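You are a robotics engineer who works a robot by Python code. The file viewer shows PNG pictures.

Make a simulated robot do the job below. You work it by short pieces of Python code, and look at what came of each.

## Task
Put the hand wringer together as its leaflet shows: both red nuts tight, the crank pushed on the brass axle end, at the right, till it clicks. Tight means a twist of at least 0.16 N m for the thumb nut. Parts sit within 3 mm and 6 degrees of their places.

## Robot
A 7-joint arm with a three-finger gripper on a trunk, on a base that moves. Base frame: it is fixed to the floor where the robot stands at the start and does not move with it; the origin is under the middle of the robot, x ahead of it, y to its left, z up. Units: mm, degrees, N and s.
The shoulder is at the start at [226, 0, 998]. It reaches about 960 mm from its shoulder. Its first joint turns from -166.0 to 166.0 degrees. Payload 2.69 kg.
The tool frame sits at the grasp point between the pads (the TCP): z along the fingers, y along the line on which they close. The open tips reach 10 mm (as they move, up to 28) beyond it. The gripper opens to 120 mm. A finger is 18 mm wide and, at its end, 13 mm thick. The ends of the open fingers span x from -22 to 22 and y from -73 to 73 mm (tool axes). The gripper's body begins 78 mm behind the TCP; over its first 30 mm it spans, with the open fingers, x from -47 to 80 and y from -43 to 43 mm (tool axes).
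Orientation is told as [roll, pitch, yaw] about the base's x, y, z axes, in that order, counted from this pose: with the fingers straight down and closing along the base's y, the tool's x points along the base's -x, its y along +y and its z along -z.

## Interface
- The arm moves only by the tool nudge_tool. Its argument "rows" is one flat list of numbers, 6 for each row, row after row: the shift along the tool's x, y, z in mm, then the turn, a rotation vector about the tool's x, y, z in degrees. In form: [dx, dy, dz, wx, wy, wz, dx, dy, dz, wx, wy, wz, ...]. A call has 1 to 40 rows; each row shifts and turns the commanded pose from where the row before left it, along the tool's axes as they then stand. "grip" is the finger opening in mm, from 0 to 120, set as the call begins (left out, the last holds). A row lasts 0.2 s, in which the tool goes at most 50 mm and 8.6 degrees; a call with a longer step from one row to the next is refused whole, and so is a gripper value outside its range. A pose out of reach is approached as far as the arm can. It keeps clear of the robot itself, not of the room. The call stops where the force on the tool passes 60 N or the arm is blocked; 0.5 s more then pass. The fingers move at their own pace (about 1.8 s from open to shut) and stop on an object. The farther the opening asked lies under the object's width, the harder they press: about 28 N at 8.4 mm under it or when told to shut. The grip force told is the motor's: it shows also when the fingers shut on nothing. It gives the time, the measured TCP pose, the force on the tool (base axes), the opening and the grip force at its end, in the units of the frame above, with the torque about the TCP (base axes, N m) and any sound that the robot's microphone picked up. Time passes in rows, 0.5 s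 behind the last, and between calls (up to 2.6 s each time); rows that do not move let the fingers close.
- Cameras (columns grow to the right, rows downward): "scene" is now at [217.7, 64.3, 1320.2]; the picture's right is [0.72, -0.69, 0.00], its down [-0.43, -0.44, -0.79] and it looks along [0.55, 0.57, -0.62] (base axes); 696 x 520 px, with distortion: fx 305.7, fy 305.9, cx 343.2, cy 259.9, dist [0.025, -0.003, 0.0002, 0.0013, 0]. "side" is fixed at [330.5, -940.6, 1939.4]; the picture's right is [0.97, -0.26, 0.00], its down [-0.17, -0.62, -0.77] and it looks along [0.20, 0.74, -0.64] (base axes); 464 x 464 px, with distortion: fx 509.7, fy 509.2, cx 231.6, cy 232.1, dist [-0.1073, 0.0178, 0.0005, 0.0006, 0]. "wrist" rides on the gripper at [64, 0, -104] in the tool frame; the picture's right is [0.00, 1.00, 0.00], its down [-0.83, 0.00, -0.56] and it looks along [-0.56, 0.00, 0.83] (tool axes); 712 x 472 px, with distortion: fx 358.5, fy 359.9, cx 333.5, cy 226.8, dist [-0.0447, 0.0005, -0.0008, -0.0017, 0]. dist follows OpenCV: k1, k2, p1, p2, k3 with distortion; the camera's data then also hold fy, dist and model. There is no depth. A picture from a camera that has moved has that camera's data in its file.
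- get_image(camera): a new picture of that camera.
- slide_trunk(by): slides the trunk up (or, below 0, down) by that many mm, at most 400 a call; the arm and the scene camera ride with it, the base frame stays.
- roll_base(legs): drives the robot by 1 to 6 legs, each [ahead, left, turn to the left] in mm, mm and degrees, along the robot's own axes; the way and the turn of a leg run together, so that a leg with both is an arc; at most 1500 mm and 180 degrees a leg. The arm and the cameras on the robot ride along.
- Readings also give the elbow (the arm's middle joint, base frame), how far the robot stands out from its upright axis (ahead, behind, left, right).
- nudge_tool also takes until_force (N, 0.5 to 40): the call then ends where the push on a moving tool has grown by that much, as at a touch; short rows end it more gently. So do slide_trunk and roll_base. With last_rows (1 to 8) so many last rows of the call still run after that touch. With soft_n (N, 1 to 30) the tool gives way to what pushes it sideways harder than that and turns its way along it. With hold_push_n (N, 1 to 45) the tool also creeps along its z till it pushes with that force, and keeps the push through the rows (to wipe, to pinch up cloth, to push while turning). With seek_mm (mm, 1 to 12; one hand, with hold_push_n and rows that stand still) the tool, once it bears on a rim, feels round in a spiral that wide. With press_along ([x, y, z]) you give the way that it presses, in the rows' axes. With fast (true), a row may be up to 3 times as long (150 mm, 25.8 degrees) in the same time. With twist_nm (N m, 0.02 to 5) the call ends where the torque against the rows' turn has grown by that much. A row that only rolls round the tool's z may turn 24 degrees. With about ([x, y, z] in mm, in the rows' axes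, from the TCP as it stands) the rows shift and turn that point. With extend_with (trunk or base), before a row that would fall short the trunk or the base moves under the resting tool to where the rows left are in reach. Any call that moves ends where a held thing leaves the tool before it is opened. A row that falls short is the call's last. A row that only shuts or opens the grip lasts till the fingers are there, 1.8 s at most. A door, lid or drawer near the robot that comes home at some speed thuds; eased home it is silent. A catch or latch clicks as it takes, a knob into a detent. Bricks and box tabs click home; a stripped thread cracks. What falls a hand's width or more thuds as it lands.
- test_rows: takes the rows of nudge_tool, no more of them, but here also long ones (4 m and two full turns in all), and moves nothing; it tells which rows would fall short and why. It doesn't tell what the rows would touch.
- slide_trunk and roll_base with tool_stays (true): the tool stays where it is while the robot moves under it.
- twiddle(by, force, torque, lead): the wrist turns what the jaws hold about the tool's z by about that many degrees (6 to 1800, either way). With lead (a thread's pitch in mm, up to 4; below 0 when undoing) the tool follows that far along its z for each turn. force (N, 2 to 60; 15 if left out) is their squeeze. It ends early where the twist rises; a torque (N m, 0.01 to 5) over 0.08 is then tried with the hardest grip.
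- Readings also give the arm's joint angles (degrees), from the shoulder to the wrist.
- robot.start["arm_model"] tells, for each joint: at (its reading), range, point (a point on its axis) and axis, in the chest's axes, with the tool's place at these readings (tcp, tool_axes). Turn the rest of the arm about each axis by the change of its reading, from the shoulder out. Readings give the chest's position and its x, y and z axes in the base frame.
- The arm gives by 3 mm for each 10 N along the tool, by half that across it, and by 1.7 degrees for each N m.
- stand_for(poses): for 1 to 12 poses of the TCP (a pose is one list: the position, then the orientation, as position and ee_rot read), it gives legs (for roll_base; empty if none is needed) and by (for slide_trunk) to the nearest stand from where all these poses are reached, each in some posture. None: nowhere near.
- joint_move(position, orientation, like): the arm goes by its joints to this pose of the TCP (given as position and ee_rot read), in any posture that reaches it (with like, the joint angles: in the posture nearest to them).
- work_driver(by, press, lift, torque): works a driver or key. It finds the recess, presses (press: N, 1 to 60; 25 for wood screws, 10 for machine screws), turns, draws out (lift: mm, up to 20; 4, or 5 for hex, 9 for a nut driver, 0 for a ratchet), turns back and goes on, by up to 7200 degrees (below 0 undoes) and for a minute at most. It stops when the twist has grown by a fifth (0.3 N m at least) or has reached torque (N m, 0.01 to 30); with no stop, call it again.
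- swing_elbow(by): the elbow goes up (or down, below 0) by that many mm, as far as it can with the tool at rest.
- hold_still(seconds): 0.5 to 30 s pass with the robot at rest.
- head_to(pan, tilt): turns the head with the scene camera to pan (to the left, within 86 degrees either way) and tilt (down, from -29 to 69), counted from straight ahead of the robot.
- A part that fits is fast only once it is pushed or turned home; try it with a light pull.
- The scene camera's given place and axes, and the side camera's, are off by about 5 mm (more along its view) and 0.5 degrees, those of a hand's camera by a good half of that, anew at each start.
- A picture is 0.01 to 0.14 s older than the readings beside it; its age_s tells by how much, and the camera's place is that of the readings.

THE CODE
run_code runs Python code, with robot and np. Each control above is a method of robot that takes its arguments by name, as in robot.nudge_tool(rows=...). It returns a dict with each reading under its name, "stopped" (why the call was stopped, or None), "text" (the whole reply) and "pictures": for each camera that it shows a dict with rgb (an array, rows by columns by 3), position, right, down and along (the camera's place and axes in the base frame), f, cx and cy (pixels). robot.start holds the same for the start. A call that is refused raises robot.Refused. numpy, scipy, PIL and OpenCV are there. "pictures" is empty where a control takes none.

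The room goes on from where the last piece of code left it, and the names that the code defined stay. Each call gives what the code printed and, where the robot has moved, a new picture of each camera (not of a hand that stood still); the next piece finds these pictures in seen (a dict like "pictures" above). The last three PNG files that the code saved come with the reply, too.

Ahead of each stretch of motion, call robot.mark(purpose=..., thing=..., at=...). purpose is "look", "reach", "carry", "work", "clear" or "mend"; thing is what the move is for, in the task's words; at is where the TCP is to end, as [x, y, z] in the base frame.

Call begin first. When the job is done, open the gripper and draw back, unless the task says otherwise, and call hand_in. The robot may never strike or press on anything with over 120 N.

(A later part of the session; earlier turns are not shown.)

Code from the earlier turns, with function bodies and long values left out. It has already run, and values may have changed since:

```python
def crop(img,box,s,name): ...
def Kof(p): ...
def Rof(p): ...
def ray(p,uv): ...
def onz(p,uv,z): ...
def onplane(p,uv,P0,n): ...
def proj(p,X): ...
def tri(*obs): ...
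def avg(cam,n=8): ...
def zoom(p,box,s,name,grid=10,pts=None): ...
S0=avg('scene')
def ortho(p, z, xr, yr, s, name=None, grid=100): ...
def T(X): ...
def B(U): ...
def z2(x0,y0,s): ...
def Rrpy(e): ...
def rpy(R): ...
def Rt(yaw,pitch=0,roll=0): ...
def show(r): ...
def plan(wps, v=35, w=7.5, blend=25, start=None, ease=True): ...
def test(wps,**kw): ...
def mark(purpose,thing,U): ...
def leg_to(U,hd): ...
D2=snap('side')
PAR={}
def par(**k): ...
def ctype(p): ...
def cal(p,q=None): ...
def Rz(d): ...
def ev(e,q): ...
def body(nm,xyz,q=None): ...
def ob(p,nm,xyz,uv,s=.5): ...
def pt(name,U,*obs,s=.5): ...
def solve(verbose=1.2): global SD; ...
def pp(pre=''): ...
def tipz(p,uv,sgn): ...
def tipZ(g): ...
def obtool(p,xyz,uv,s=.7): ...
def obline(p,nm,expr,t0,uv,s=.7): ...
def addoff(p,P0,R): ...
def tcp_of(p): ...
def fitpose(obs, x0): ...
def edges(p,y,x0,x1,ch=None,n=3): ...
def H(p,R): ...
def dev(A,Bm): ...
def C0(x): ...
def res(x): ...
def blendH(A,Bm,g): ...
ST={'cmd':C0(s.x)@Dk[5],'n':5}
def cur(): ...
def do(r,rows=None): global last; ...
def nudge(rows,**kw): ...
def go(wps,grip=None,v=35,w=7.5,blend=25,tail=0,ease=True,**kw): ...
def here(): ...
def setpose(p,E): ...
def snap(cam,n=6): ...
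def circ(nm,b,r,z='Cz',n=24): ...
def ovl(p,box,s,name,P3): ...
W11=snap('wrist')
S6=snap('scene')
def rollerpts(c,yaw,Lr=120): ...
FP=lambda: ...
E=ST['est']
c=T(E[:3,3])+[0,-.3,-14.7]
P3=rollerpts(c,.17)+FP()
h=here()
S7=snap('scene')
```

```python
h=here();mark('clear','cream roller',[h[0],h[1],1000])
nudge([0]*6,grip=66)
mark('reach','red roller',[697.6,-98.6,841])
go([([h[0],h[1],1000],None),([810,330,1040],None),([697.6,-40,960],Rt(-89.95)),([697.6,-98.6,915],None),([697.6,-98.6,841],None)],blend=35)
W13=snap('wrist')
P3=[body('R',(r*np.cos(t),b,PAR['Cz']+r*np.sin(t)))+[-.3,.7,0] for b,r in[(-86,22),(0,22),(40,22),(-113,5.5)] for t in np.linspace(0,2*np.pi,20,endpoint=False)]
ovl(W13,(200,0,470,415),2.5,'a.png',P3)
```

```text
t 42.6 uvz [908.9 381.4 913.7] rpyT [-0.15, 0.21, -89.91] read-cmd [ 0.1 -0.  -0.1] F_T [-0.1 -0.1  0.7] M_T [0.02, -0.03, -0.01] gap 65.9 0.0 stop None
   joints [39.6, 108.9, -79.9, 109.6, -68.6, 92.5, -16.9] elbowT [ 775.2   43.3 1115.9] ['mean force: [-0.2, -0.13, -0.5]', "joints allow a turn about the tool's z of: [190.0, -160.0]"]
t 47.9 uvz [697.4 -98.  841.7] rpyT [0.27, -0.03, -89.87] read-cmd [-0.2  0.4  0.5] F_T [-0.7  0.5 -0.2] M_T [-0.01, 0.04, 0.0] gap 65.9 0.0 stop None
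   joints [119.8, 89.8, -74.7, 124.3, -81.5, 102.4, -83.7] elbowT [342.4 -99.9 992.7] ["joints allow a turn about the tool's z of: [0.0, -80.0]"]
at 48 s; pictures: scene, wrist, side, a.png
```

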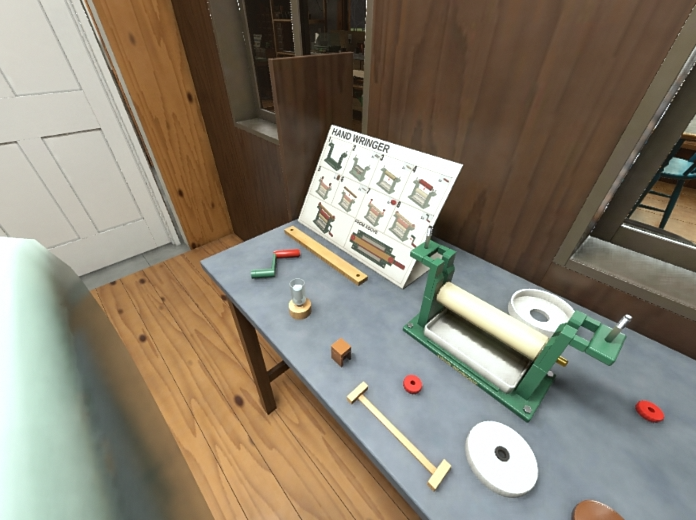

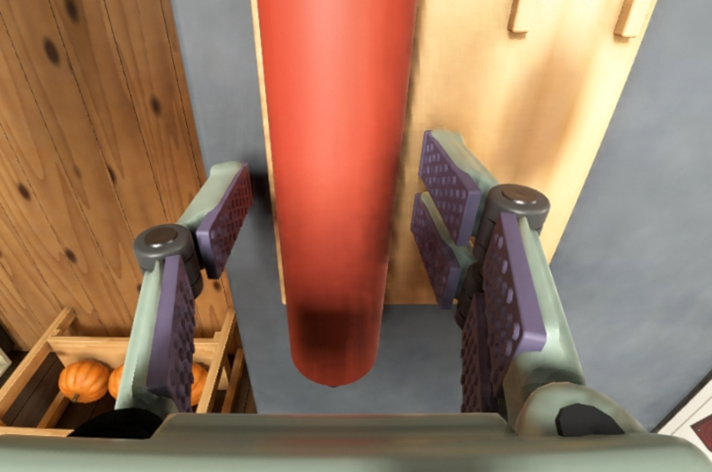

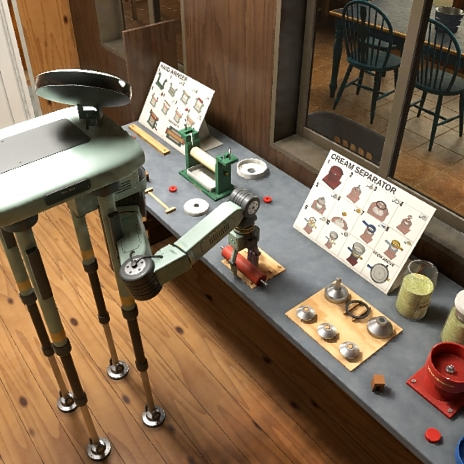

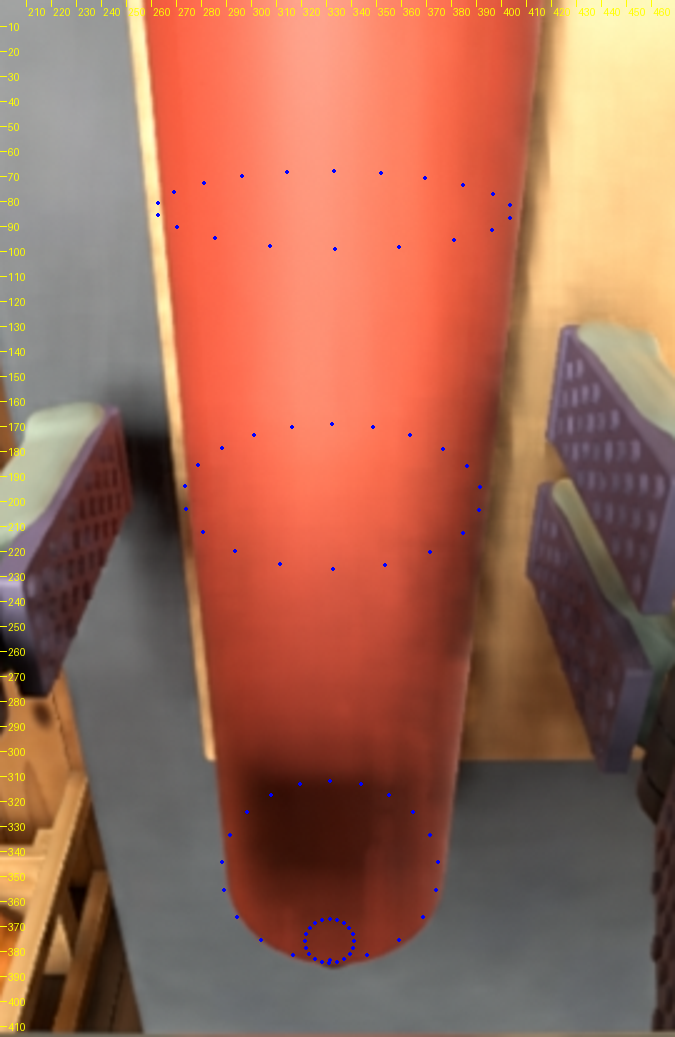

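```python
nudge([0]*6,grip=35)
mark('carry','red roller',[908.5,382.2,957])
go([([697.5,-98.3,905],None),([830,80,1082],Rt(-89.8)),([908,382.2,1082],None),([908,382.2,1006],None)],blend=40)
W14=snap('wrist');S8=snap('scene')
E=ST['est'];c=T(E[:3,3])+[0,-.5,-14.5];print(c)
P3=rollerpts(c,.17,113)+FP()
ovl(S8,(400,220,490,285),11,'a.png',P3);ovl(S8,(535,280,635,375),10,'b.png',P3);ovl(W14,(260,300,400,415),8,'c.png',P3)
```

```text
t 49.2 uvz [697.6 -98.1 841.8] rpyT [0.26, -0.06, -89.84] read-cmd [0.4 0.3 0.5] F_T [ 0.8 -0.3 -0.5] M_T [0.02, 0.0, -0.03] gap 43.1 27.7 stop None
   joints [119.8, 89.8, -74.7, 124.3, -81.6, 102.4, -83.7] elbowT [ 346.8 -101.2  991.6] ['mean force: [0.82, 0.19, 0.28]', "joints allow a turn about the tool's z of: [10.0, -90.0]"]
t 54.5 uvz [ 908.   381.6 1004.6] rpyT [0.14, -0.11, -89.86] read-cmd [-0.  -0.6 -1.3] F_T [ 0.1  0.2 -5. ] M_T [0.01, -0.02, -0.01] gap 43.1 27.7 stop None
   joints [38.5, 115.1, -72.0, 101.7, -61.5, 100.9, -19.2] elbowT [ 763.2   59.8 1153.9] ["joints allow a turn about the tool's z of: [190.0, -160.0]"]
[908.  381.1 990.1]
at 54 s; pictures: scene, wrist, side, a.png, b.png, c.png
```

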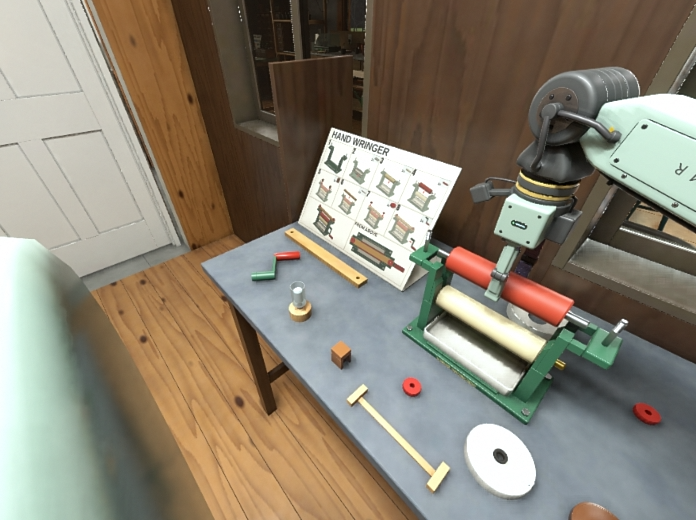

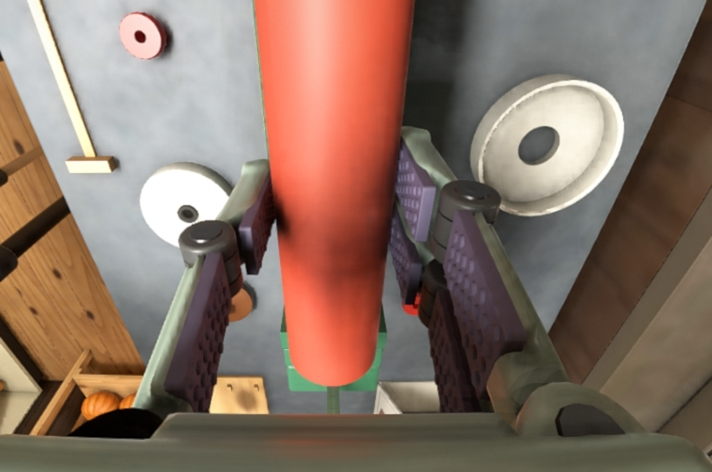

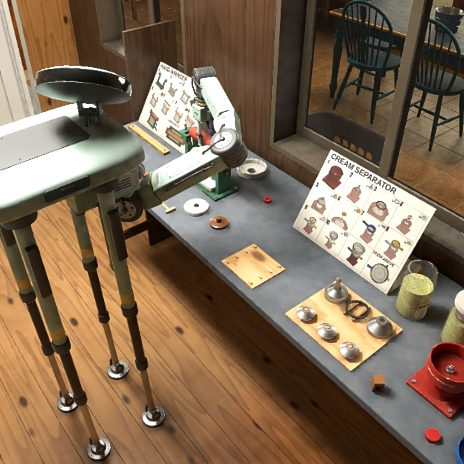

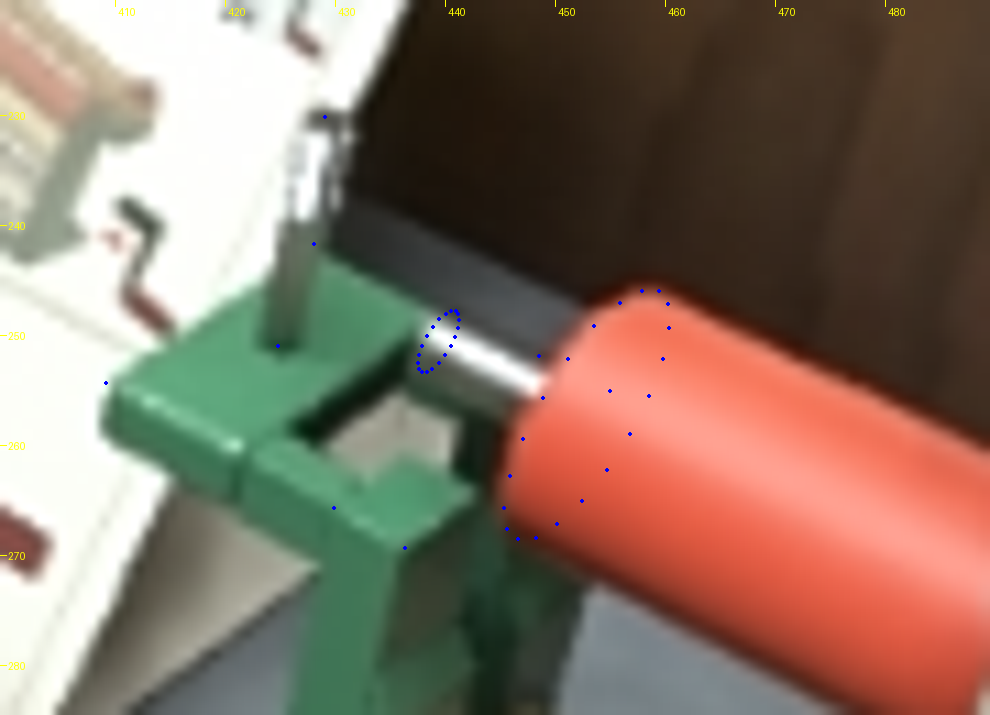

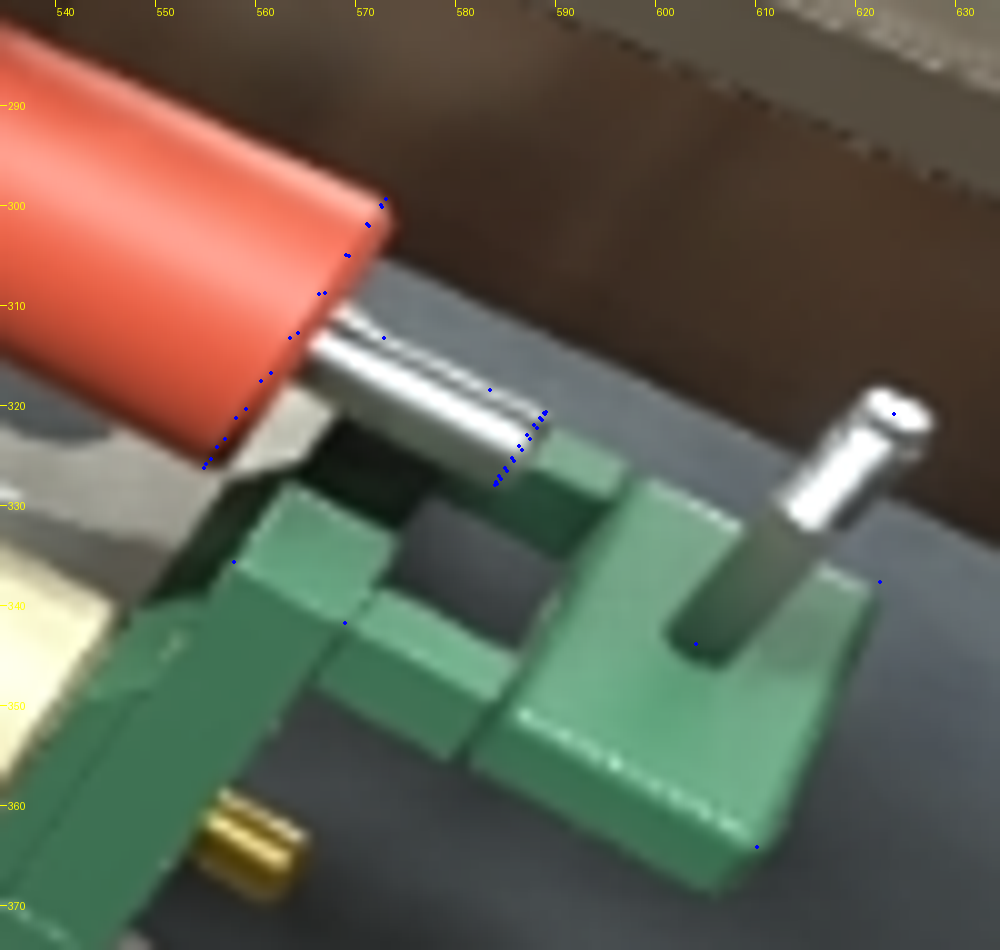

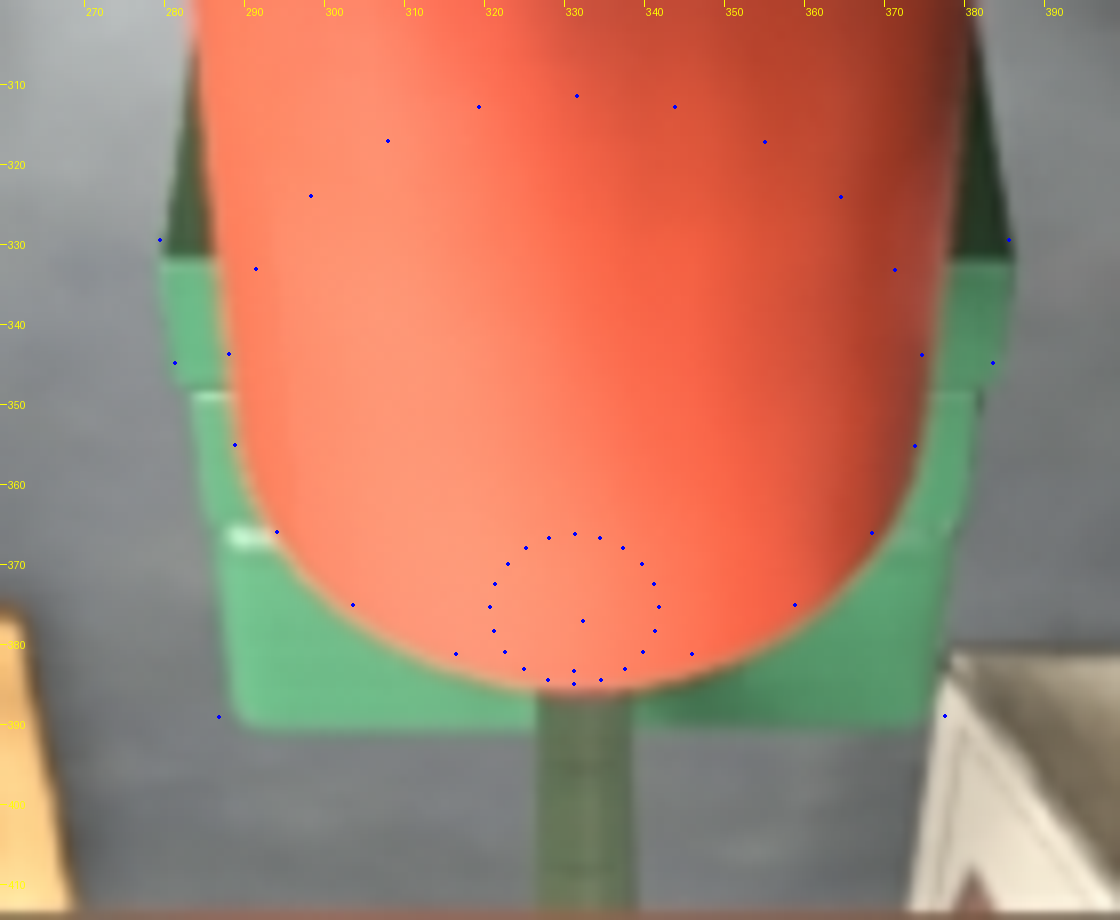

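```python
h=here()
go([([h[0]+.2,h[1],950],None)],v=8,ease=False,until_force=10)
S9=snap('scene',10)
zoom(S9,(325,330,360,375),20,'a.png',5);zoom(D2,(365,365,395,398),25,'b.png',5);zoom(S0,(205,235,240,270),25,'c.png',5)
```

```text
t 57.4 uvz [909.  382.2 957.9] rpyT [0.19, -0.09, -89.89] read-cmd [0. 0. 0.] F_T [ 0.6  0.3 -2.6] M_T [0.12, 0.0, 0.01] gap 43.1 27.9 stop stopped in row 7: the force on the tool changed by as much as was asked; the commanded pose now lies on the row's line, as far along as the tool got
   joints [39.1, 111.9, -75.6, 106.0, -65.0, 96.9, -17.8] elbowT [ 769.5   53.2 1136. ] ["joints allow a turn about the tool's z of: [190.0, -160.0]", "stopped in row 7: the force on the tool changed by as much as was asked; the commanded pose now lies on the row's line, as far along as the tool got"]
at 57 s; pictures: scene, wrist, side, a.png, b.png, c.png
```

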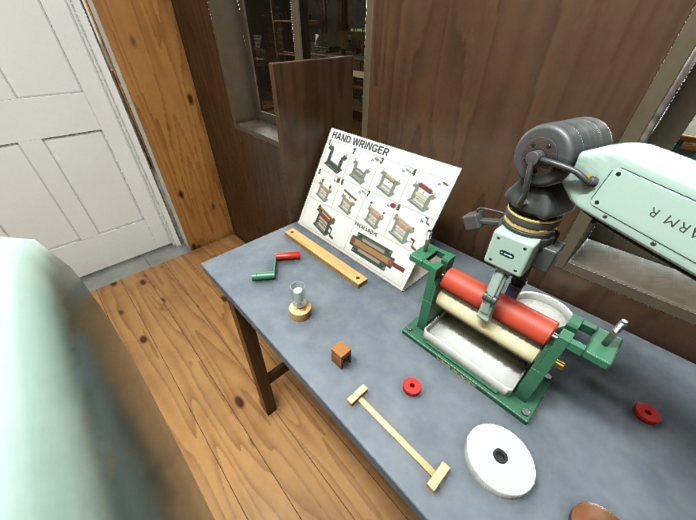

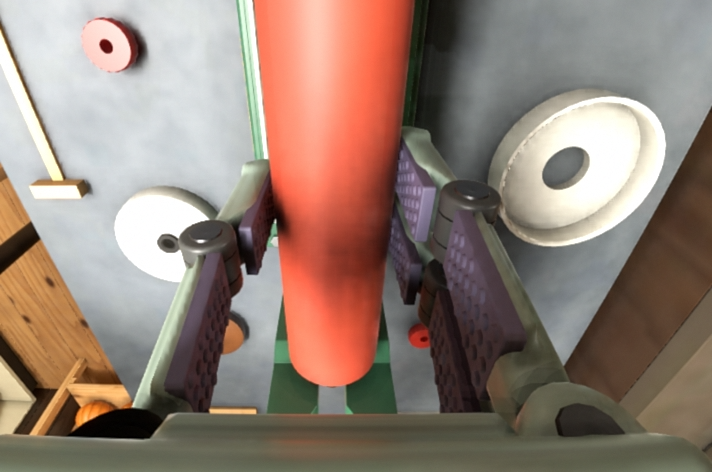

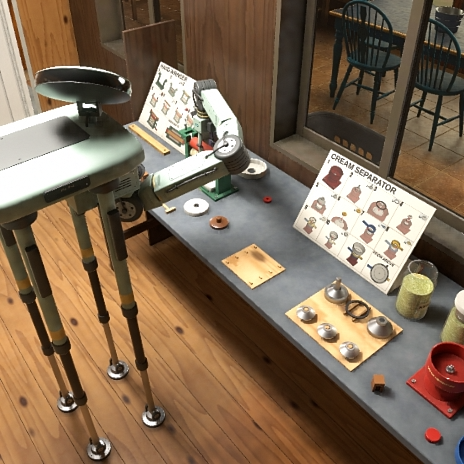

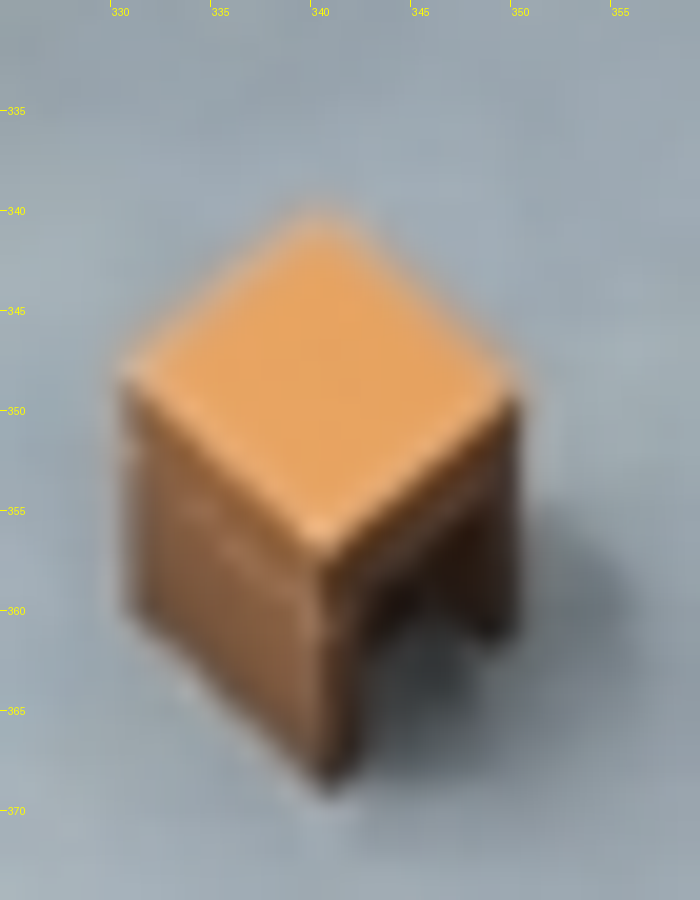

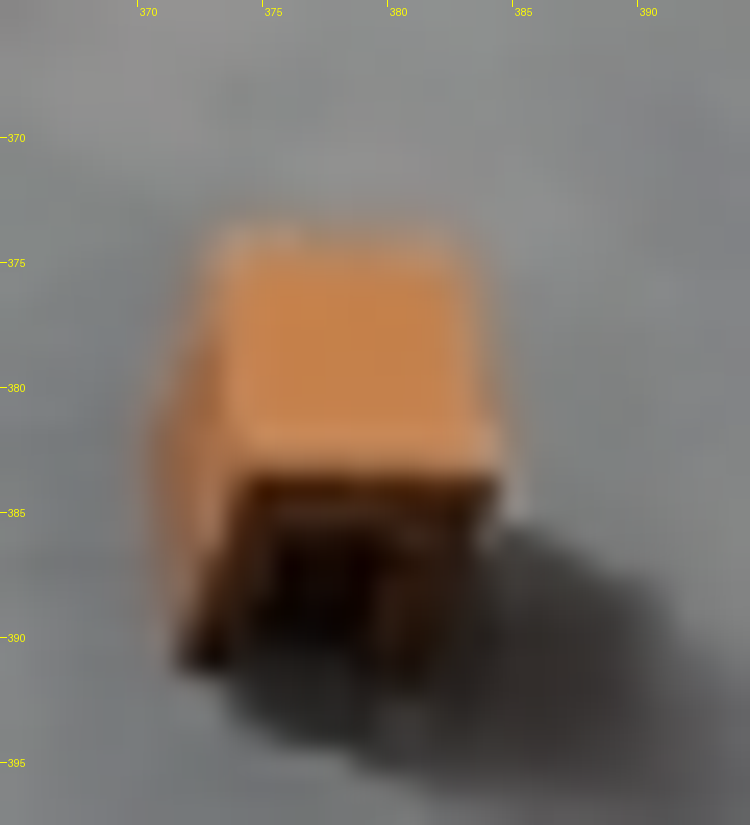

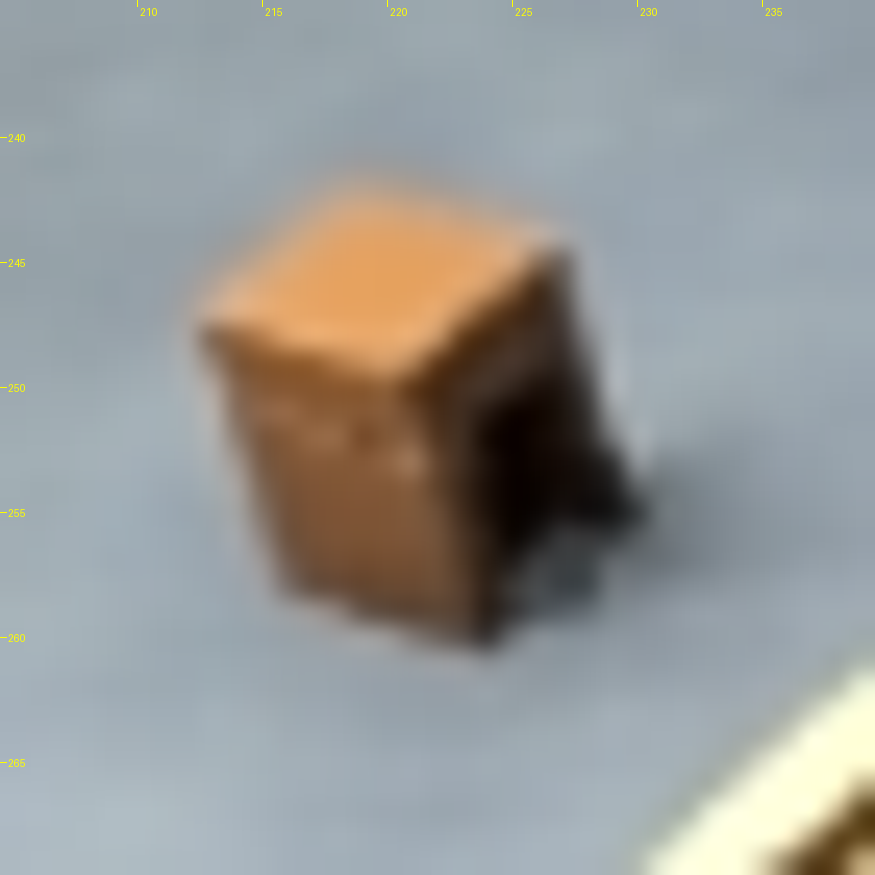

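```python
k9=z2(325,330,20);k0=z2(205,235,25);kd=z2(365,365,25)
par(Ku=(700,50),Kv=(540,50),Ky=(0,40),Ka=(13,5),Kb=(13,5),Kz=(838,20),zt=(801,1.5),Ju=(700,60),Jv=(-660,60),Jy=(0,60))
# block axes: a across the cheeks, b along the channel
for p,xyz,uv in [(S9,'-Ka,-Kb,Kz',k9(322,550)),(S9,'-Ka,Kb,Kz',k9(115,372)),(S9,'Ka,-Kb,Kz',k9(525,388)),(S9,'Ka,Kb,Kz',k9(320,205)),(S9,'-Ka,-Kb,zt',k9(330,803)),(S9,'-Ka,Kb,zt',k9(125,612)),(S9,'Ka,-Kb,zt',k9(522,635)),
  (S0,'-Ka,-Kb,Kz',k0(402,378)),(S0,'-Ka,Kb,Kz',k0(192,320)),(S0,'Ka,-Kb,Kz',k0(572,238)),(S0,'Ka,Kb,Kz',k0(360,175)),(S0,'-Ka,-Kb,zt',k0(490,658)),(S0,'-Ka,Kb,zt',k0(283,598)),(S0,'Ka,-Kb,zt',k0(652,515))]: ob(p,'K',xyz,uv,.5)
for xyz,uv in [('-Ka,-Kb,Kz',kd(235,478)),('Ka,-Kb,Kz',kd(510,475)),('Ka,Kb,Kz',kd(462,228)),('-Ka,Kb,Kz',kd(205,228)),('-Ka,-Kb,zt',kd(170,678)),('-Ka,Kb,zt',kd(143,425))]: ob(D2,'J',xyz,uv,.5)
solve(7);pp('K');pp('J');pp('z');pp('F')
```

```text
rms 0.78
Ku 712.80(0.9), Kv 542.23(0.9), Ky 1.21(1.0), Ka 13.22(0.3), Kb 14.18(0.3), Kz 838.60(1.4)
Ju 696.85(1.9), Jv -651.38(1.8), Jy -41.71(1.8)
z1 813.57(1.5), z2 974.35(1.4), z3 1020.27(1.4), zs 893.65(1.4), zt 800.48(1.3)
Fu 908.51(0.3), Fv 381.84(0.5), Fy 0.23(0.1)
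at 57 s; pictures: none, as the robot has not moved
```

```python
h=here();mark('clear','red roller',[h[0],h[1],1030])
nudge([0]*6,grip=60)
mark('reach','bearing block (left)',[712.8,542.2,857])
go([([h[0],h[1],1035],None),([790,440,1030],Rt(-50)),([712.8,542.2,960],Rt(1.2)),([712.8,542.2,900],None)],grip=50,blend=30)
W15=snap('wrist');S10=snap('scene')
BK=lambda n:[body(n,'%s,%s,%s'%(a_,b_,z_)) for a_ in('Ka','-Ka') for b_ in('Kb','-Kb') for z_ in('Kz','zt')]
ovl(W15,(240,80,430,240),6,'a.png',BK('K'))
```

```text
t 58.1 uvz [909.  382.2 957.9] rpyT [0.2, -0.09, -89.89] read-cmd [0.  0.1 0. ] F_T [-1.4  0.1  0.4] M_T [-0.02, 0.01, 0.0] gap 59.7 0.0 stop None
   joints [39.0, 111.9, -75.6, 106.0, -65.1, 96.9, -17.8] elbowT [ 769.5   53.2 1136. ] ['mean force: [-0.07, 0.06, -0.8]', "joints allow a turn about the tool's z of: [190.0, -160.0]"]
t 62.3 uvz [711.4 540.6 899. ] rpyT [-0.2, 0.08, 1.27] read-cmd [-0.9 -1.  -0.6] F_T [0.8 0.6 0.1] M_T [0.01, -0.0, 0.0] gap 50.2 0.0 stop None
   joints [10.1, 102.5, -73.7, 122.1, -70.4, 97.0, -65.2] elbowT [ 839.6  208.3 1077.5] ["joints allow a turn about the tool's z of: [240.0, -110.0]"]
at 62 s; pictures: scene, wrist, side, a.png
```

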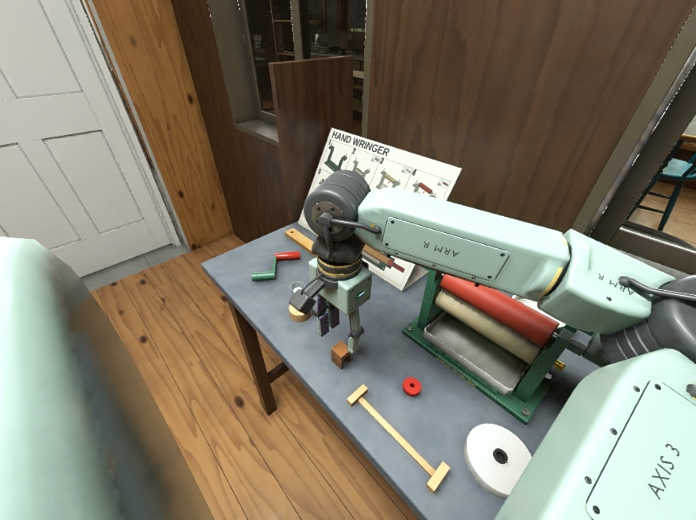

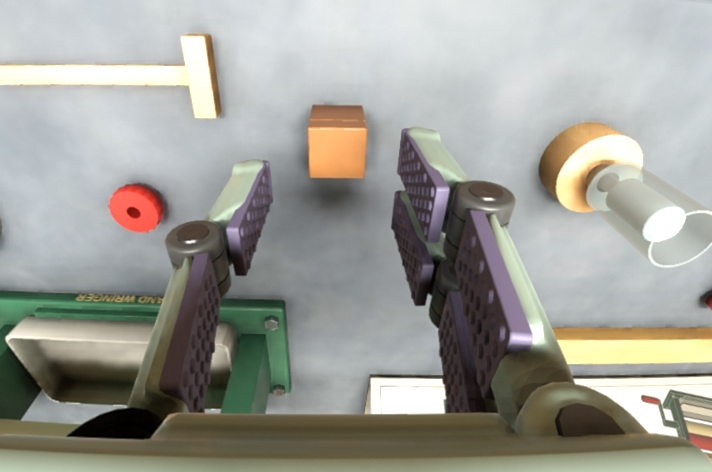

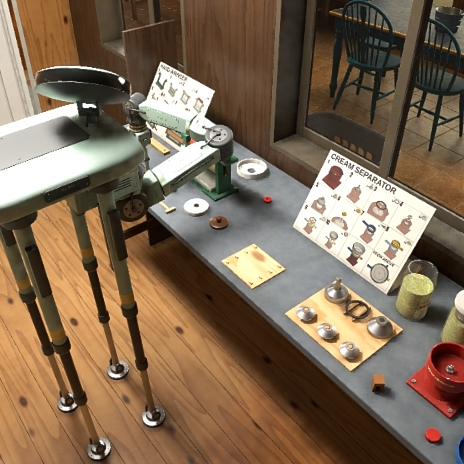

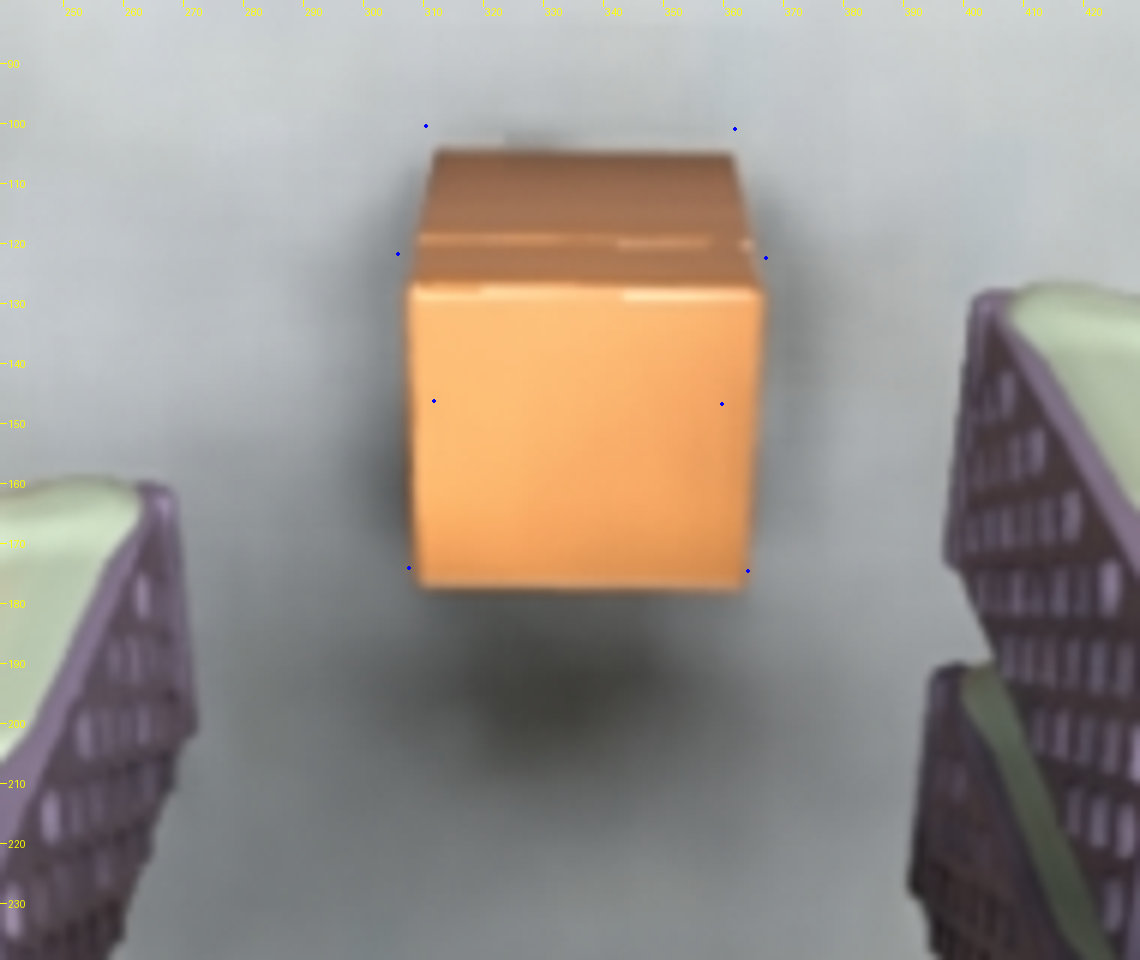

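```python
k=z2(240,80,6)
for xyz,uv in [('-Ka,-Kb,Kz',k(406,282)),('-Ka,Kb,Kz',k(767,288)),('Ka,-Kb,Kz',k(416,589)),('Ka,Kb,Kz',k(747,593)),('-Ka,-Kb,zt',k(435,149)),('-Ka,Kb,zt',k(735,154))]: ob(W15,'K',xyz,uv,.7)
ob(W15,None,'nAu,nAv,nAz',(133,212.5),1);ob(W15,'F','-As,Bsc,z1+2',(271,324.5),1);ob(W15,'F','As,Bsc,z1+2',(278.5,391),1.5)
solve(7);pp('K');pp('z');pp('F');pp('W');pp('n')
keep=dict(ST)
do(robot.swing_elbow(by=70))
ST['cmd']=blendH(keep['cmd'],ST['cmd'],.4);ST['n']=3
tgt=[PAR['Ku'],PAR['Kv'],PAR['Kz']-10+28];print(tgt)
go([(tgt,Rt(PAR['Ky']))],v=20)
W16=snap('wrist');S11=snap('scene')
ovl(W16,(220,100,450,260),5,'a.png',BK('K'));zoom(S11,(305,315,375,380),12,'b.png',10)
```

```text
rms 0.79
Ku 714.24(0.5), Kv 542.98(0.3), Ky 0.89(0.4), Ka 13.12(0.2), Kb 14.03(0.1), Kz 838.96(1.3)
z1 814.53(1.4), z2 975.12(1.2), z3 1021.00(1.3), zs 894.39(1.3), zt 800.51(1.2)
Fu 908.94(0.3), Fv 382.34(0.3), Fy 0.18(0.1)
Wt0 -0.17(0.4), Wr0 -0.02(0.1), Wt1 -0.36(0.8), Wr1 -0.01(0.1), Wt2 -1.15(1.1), Wr2 0.04(0.1)
nAu 766.01(0.5), nAv 417.60(0.4), nAz 815.17(1.4), nBu 1007.54(0.9), nBv 137.75(0.8), nBz 813.32(1.6)
t 63.3 uvz [711.2 539.9 899.2] rpyT [-0.25, 0.09, 1.29] read-cmd [0. 0. 0.] F_T [ 0.   0.1 -0.1] M_T [0.02, -0.02, 0.02] gap 50.2 0.1 stop None
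   joints [13.3, 115.2, -79.6, 122.1, -63.1, 85.2, -70.3] elbowT [ 810.4  195.  1151.9] []
[714.2414444406982, 542.9845254502154, 856.9587473135255]
t 64.5 uvz [713.9 543.2 856.1] rpyT [0.03, -0.01, 0.86] read-cmd [-0.4  0.2 -1. ] F_T [-0.3  0.9  0. ] M_T [-0.03, 0.01, -0.02] gap 50.2 0.0 stop None
   joints [11.3, 105.4, -82.5, 124.4, -73.2, 87.3, -65.9] elbowT [ 837.2  203.5 1099.1] ["joints allow a turn about the tool's z of: [240.0, -110.0]"]
at 65 s; pictures: scene, wrist, side, a.png, b.png
```

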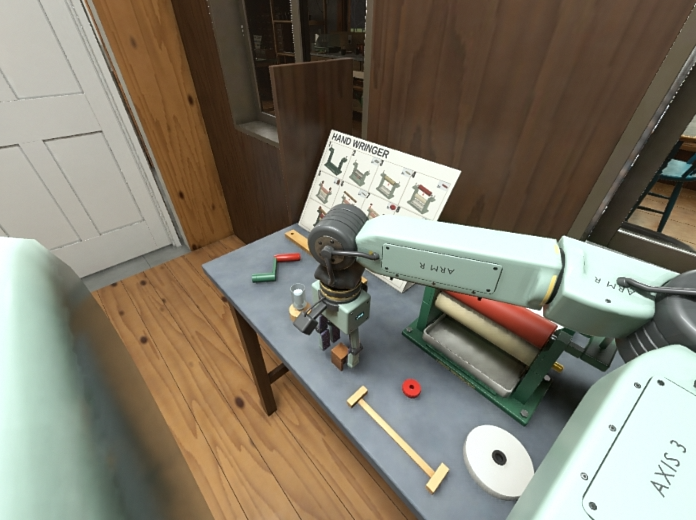

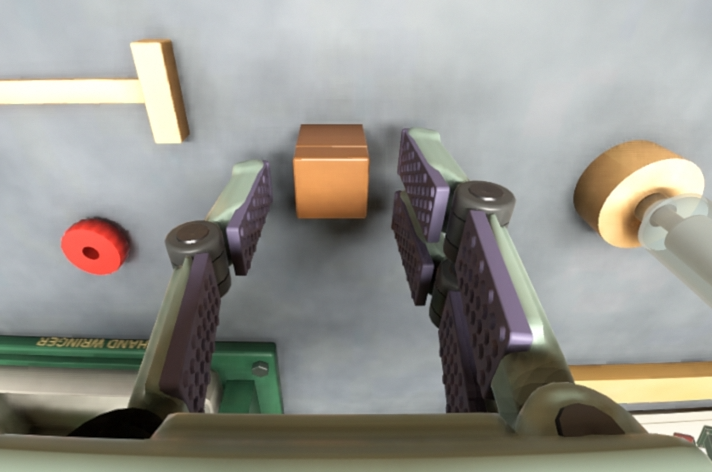

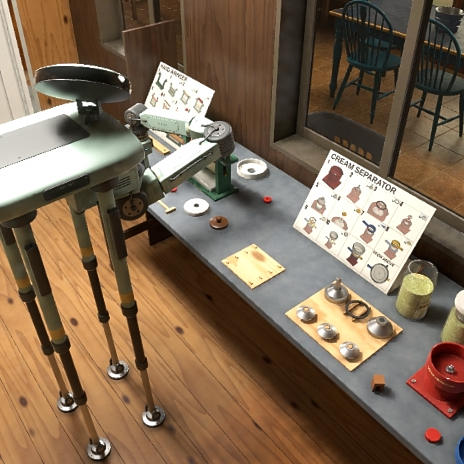

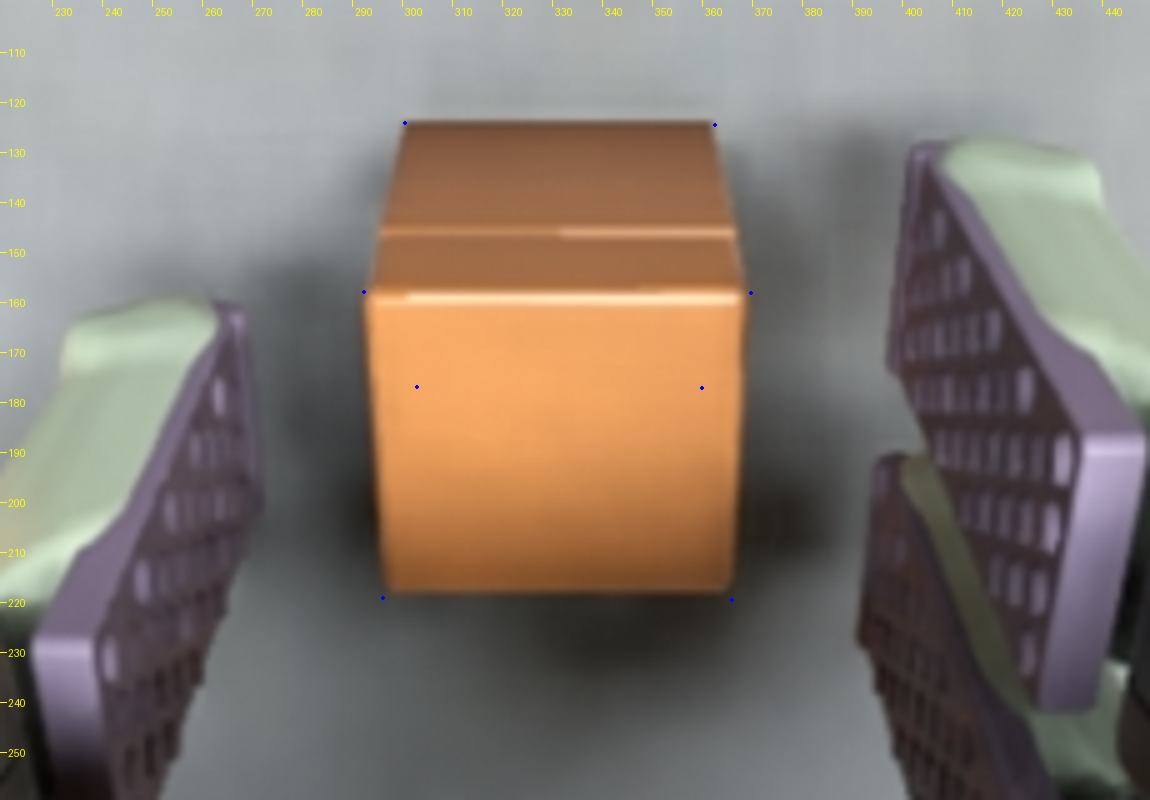

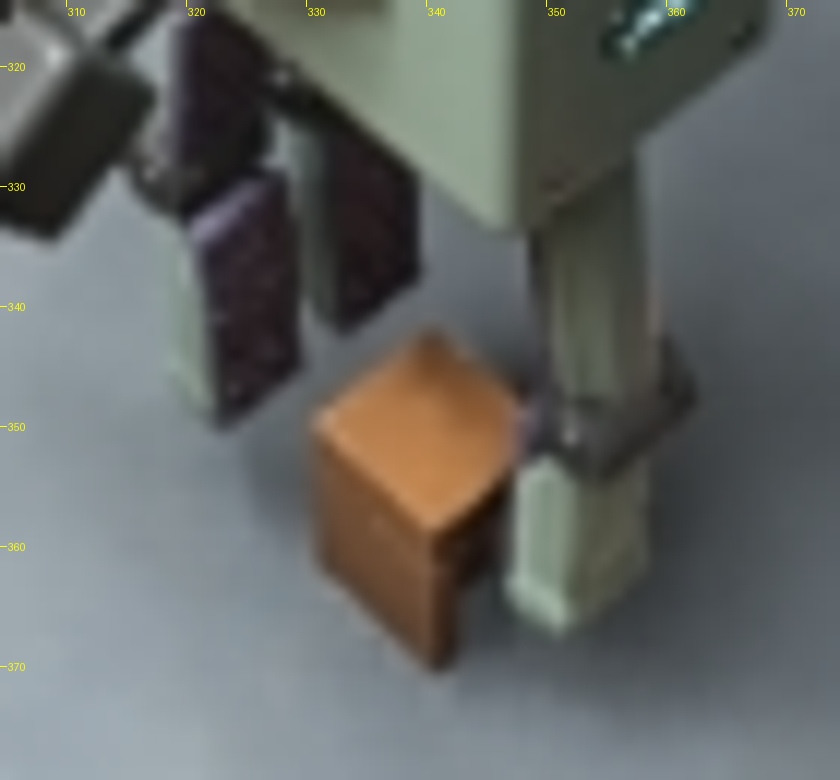

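```python
nudge([0]*6,grip=20)
W17=snap('wrist')
vL=PAR['Fv']+(PAR['Bt']+PAR['Bo'])/2;uL=PAR['Fu']-.3;print(uL,vL)
mark('carry','bearing block (left)',[uL,vL,1005])
h=here()
go([([h[0],h[1],900],None),([790,500,1052],Rt(-65)),([uL,vL,1062],Rt(-89.8)),([uL,vL,1041],None)],blend=20)
W18=snap('wrist');S12=snap('scene')
zoom(W18,(220,100,450,330),5,'a.png',10,proj(cal(W18),B(FP())));zoom(S12,(400,195,480,290),11,'b.png',10)
```

```text
t 65.8 uvz [714.5 542.9 857.1] rpyT [0.03, -0.02, 0.84] read-cmd [ 0.7 -0.4  0.8] F_T [ 0.1 -0.8 -0.4] M_T [0.02, 0.02, 0.0] gap 27.8 27.2 stop None
   joints [11.3, 105.5, -82.3, 124.4, -73.0, 87.4, -66.0] elbowT [ 834.5  202.3 1097.6] ['mean force: [-0.13, 0.04, 0.15]', "joints allow a turn about the tool's z of: [240.0, -110.0]"]
908.6438435585795 484.2321376459878
t 69.6 uvz [ 909.4  485.  1040.1] rpyT [-0.17, 0.01, -89.86] read-cmd [ 0.9  1.  -1.1] F_T [ 0.6 -0.  -1.3] M_T [0.01, 0.01, -0.01] gap 27.8 27.4 stop None
   joints [20.8, 118.4, -75.9, 88.4, -60.9, 103.1, -14.5] elbowT [ 794.7  157.3 1175.1] ["joints allow a turn about the tool's z of: [190.0, -160.0]"]
at 70 s; pictures: scene, wrist, side, a.png, b.png
```

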